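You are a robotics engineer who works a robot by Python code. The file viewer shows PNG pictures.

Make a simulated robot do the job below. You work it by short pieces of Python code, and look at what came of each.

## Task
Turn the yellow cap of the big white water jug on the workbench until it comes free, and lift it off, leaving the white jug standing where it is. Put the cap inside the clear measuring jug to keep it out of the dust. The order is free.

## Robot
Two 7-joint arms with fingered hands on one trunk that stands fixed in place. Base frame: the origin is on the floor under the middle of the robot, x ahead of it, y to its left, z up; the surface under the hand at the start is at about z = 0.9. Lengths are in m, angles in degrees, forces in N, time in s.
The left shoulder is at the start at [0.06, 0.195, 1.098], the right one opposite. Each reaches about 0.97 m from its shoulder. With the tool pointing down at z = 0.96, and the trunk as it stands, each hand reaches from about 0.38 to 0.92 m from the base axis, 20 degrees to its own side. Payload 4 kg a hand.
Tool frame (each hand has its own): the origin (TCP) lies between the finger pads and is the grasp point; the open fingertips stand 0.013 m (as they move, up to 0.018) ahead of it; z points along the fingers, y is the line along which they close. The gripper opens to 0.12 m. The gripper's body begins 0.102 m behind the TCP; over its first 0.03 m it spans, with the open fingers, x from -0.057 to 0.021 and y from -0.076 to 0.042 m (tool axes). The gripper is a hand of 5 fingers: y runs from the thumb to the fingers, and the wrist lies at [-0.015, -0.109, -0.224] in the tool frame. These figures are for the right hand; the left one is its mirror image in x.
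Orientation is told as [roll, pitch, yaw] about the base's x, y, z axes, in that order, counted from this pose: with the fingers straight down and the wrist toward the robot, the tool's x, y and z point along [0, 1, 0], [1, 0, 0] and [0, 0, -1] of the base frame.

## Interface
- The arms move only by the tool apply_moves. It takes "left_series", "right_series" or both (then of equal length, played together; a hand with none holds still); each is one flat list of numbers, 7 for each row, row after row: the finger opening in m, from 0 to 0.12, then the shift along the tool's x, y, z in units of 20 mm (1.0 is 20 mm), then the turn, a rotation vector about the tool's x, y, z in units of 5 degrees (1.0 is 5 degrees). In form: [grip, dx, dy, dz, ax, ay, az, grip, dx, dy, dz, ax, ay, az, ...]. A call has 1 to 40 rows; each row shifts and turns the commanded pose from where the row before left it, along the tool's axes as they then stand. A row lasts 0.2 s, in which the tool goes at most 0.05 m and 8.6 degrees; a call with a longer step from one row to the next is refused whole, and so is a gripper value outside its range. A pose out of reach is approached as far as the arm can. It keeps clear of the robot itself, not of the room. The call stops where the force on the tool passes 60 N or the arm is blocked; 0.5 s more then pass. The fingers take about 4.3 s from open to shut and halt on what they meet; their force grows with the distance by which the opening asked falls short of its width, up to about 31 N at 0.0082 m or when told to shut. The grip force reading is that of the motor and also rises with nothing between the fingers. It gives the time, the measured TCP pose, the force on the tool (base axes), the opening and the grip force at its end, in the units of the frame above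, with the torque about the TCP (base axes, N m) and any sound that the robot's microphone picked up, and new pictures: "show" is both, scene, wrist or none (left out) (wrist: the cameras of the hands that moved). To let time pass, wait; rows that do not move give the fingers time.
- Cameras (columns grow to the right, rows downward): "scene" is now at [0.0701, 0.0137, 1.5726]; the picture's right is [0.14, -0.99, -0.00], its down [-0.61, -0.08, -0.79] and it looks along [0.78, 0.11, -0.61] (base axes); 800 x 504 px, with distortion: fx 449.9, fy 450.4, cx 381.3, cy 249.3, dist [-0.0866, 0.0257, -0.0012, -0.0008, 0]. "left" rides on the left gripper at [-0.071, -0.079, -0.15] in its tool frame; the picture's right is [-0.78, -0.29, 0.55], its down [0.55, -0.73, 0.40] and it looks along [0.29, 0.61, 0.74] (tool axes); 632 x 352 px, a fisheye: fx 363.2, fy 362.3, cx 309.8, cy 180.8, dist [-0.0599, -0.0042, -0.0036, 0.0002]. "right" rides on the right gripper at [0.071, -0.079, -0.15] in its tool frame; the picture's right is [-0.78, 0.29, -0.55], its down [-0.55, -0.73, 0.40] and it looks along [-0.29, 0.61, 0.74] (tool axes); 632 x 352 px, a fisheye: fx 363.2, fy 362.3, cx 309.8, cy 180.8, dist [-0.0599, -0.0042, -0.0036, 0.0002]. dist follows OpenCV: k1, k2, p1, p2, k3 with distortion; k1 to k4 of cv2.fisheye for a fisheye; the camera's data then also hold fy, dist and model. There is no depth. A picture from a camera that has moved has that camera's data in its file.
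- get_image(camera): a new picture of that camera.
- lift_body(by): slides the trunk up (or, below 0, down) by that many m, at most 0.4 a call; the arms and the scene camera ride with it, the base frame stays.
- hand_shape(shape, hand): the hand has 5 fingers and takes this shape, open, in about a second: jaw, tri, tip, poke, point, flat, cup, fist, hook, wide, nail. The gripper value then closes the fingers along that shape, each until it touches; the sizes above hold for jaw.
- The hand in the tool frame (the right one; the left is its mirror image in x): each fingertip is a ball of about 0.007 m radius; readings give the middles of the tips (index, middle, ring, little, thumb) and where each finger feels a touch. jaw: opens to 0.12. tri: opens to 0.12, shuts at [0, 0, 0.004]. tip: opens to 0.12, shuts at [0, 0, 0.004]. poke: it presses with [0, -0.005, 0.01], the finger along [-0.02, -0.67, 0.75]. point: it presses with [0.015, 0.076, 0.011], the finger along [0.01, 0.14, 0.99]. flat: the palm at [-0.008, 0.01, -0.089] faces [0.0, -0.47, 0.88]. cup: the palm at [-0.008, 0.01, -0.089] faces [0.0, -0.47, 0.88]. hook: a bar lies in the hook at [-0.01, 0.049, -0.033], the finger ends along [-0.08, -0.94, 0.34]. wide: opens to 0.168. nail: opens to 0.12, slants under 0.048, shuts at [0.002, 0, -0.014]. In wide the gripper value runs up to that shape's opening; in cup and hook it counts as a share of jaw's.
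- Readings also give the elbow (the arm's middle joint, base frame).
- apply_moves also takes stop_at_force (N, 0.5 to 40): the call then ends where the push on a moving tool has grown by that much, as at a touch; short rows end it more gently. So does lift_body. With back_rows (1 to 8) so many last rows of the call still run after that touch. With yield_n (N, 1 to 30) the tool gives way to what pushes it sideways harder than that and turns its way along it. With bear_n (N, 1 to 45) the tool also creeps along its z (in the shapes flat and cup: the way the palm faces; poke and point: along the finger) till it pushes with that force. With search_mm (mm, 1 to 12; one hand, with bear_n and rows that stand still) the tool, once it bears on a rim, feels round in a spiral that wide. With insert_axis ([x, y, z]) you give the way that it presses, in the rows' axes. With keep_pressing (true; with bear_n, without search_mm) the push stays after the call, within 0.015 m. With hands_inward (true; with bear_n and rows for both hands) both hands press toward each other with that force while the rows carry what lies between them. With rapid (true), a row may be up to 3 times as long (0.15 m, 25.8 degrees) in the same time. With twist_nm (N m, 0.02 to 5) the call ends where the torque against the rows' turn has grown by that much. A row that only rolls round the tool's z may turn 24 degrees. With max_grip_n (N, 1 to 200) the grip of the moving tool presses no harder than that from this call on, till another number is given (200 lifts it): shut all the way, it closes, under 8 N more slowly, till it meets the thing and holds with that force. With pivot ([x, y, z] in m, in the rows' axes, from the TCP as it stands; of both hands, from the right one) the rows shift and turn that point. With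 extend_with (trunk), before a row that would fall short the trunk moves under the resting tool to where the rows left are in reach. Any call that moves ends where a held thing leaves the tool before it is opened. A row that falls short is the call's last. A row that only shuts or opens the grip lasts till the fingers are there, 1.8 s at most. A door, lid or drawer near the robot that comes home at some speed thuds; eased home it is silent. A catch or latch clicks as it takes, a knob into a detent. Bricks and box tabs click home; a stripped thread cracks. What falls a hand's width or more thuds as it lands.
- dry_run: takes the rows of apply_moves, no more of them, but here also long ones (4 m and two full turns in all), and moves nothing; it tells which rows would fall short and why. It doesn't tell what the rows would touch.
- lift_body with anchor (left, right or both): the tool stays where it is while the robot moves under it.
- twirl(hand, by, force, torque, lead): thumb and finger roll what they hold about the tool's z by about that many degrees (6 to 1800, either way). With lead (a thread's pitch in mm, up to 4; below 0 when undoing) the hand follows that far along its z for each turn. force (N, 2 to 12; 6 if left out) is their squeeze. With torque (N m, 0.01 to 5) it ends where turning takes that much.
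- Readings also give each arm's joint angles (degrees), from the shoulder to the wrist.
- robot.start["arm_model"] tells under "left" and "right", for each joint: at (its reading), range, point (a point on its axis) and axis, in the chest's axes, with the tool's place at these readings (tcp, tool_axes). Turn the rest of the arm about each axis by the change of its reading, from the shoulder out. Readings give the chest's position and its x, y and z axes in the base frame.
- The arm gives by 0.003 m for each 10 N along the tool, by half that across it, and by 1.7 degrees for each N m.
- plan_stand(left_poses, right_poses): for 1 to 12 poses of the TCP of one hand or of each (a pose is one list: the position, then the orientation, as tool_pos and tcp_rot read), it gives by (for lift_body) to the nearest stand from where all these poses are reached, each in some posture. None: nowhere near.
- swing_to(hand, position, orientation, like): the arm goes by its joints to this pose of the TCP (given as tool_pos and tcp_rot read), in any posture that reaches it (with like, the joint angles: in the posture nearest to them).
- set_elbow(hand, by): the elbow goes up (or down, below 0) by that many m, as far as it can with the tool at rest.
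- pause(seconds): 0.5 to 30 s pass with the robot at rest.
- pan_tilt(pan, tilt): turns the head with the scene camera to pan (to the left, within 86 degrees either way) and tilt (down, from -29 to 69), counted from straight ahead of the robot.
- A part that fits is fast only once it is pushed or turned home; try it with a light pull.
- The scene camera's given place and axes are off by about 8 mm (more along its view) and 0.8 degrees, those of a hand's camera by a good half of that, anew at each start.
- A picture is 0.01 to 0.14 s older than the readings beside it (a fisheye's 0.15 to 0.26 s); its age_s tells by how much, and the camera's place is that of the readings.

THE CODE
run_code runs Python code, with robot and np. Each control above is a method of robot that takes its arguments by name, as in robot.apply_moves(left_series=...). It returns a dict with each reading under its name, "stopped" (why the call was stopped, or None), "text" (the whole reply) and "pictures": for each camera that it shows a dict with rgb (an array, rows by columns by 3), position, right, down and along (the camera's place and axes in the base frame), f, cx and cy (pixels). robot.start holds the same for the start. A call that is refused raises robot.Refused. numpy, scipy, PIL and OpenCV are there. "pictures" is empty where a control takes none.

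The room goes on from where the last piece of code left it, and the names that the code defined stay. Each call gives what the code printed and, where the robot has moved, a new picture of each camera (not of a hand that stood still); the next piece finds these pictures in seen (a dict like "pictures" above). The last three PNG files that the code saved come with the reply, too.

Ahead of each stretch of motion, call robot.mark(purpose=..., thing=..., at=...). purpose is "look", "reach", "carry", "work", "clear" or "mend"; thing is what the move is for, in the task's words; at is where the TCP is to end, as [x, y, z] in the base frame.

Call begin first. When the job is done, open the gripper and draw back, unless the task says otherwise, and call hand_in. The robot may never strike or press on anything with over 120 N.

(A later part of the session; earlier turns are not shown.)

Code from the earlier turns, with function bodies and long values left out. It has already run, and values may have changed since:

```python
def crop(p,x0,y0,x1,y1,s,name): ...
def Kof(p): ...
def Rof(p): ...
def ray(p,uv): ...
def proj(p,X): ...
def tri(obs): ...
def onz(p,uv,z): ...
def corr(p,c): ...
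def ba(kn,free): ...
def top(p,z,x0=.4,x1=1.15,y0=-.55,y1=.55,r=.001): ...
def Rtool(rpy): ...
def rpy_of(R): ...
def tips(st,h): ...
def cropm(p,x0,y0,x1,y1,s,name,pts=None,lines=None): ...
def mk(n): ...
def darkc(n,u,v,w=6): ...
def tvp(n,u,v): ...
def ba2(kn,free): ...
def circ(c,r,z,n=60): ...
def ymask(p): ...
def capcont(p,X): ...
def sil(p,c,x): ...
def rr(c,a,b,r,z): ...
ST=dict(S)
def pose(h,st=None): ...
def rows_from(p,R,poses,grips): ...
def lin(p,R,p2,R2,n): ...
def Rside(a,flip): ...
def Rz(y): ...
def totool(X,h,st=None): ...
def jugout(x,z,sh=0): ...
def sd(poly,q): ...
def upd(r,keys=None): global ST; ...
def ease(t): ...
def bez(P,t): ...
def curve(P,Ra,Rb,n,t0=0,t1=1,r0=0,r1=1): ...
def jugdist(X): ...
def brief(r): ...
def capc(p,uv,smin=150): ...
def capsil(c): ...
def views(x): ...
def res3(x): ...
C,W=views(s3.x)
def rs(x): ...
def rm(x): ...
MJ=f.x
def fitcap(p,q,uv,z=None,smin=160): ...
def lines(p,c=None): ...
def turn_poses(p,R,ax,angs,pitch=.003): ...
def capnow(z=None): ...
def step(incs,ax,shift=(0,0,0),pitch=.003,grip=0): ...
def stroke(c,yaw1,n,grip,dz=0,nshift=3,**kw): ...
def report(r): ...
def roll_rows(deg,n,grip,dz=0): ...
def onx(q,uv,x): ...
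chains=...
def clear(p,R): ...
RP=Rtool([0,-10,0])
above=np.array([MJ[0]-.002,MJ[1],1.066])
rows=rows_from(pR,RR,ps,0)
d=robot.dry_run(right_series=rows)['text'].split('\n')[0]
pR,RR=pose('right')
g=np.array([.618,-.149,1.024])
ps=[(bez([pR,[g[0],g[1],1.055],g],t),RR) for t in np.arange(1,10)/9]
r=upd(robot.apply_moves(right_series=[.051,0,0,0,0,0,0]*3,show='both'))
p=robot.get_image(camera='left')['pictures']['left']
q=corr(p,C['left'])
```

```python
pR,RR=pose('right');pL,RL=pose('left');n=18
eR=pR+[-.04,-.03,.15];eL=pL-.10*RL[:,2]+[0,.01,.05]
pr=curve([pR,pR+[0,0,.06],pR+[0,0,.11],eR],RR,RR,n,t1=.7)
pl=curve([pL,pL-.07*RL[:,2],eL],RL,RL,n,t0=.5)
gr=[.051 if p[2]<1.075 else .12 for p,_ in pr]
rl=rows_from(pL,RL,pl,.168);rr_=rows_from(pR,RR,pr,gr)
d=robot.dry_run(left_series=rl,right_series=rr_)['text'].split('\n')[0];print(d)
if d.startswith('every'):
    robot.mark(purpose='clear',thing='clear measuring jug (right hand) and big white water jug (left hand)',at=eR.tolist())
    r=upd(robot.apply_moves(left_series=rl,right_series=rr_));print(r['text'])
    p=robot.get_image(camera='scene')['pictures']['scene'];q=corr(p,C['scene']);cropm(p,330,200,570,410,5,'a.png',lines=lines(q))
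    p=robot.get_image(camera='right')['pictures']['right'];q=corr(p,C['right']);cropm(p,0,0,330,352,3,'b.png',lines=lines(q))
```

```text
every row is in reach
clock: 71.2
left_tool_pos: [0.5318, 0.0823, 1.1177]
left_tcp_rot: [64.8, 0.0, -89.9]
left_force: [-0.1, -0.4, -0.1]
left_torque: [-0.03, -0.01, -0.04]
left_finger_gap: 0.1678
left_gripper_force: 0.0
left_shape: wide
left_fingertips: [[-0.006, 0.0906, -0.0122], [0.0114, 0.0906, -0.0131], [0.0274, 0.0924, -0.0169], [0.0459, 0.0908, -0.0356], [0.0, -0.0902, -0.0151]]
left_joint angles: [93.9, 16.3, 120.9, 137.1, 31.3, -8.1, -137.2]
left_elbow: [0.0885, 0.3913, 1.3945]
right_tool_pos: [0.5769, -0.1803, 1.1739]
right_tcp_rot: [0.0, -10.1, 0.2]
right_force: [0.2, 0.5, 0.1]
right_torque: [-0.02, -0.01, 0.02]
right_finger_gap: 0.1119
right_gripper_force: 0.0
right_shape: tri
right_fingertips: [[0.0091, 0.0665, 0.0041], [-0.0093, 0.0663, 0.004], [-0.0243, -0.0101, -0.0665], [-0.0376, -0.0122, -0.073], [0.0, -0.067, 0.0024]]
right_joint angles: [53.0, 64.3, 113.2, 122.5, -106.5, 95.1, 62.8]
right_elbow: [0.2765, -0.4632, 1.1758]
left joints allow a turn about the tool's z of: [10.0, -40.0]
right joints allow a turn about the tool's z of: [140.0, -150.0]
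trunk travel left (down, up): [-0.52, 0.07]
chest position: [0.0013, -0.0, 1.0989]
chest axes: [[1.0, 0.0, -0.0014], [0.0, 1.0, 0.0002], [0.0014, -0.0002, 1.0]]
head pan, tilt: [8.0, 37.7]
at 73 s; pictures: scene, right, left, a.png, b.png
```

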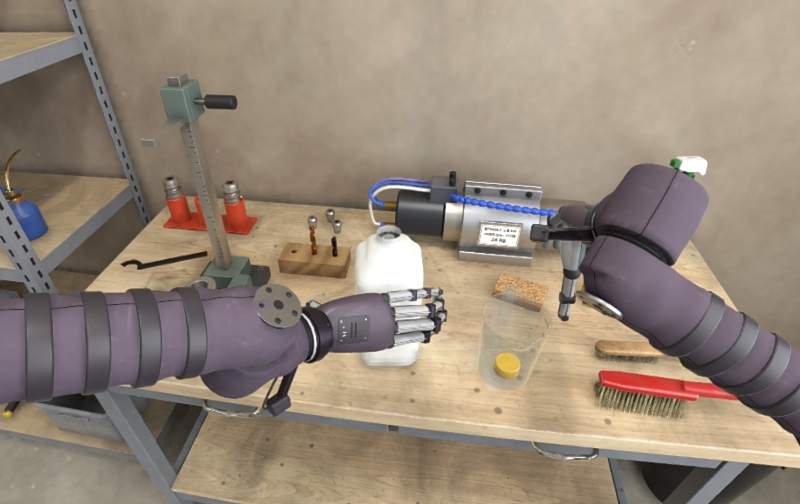

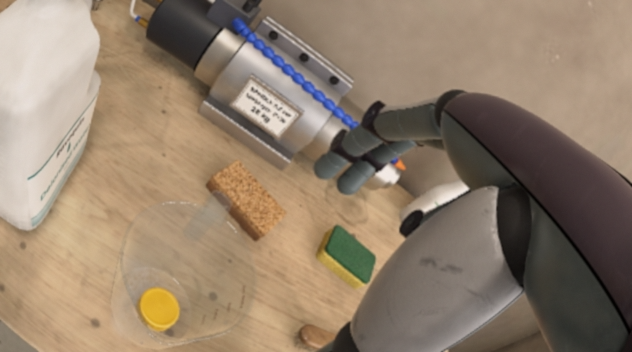

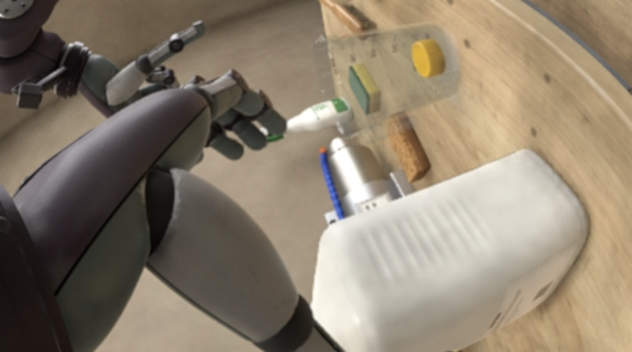

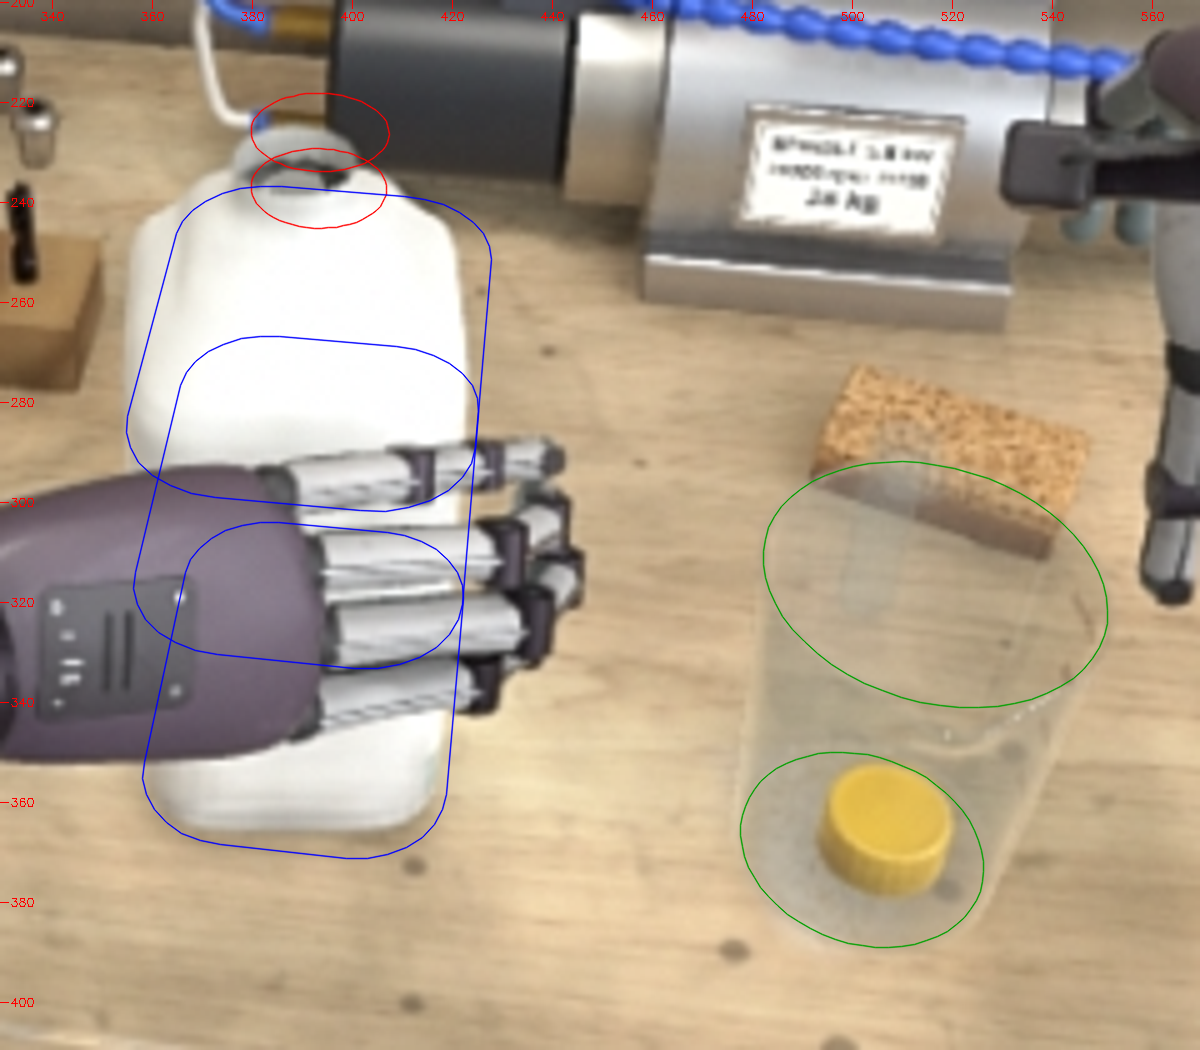

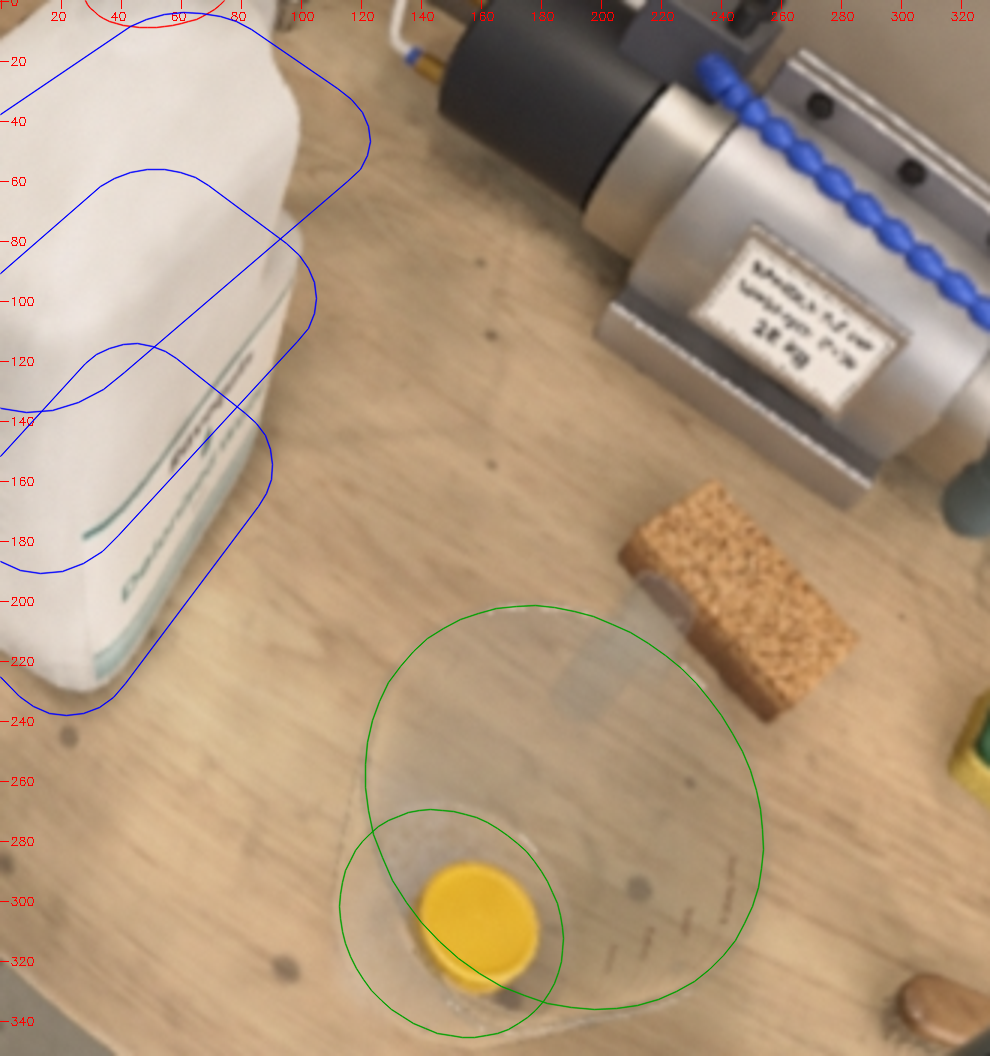

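Request:
hand_in()

```text
Handed in.
```

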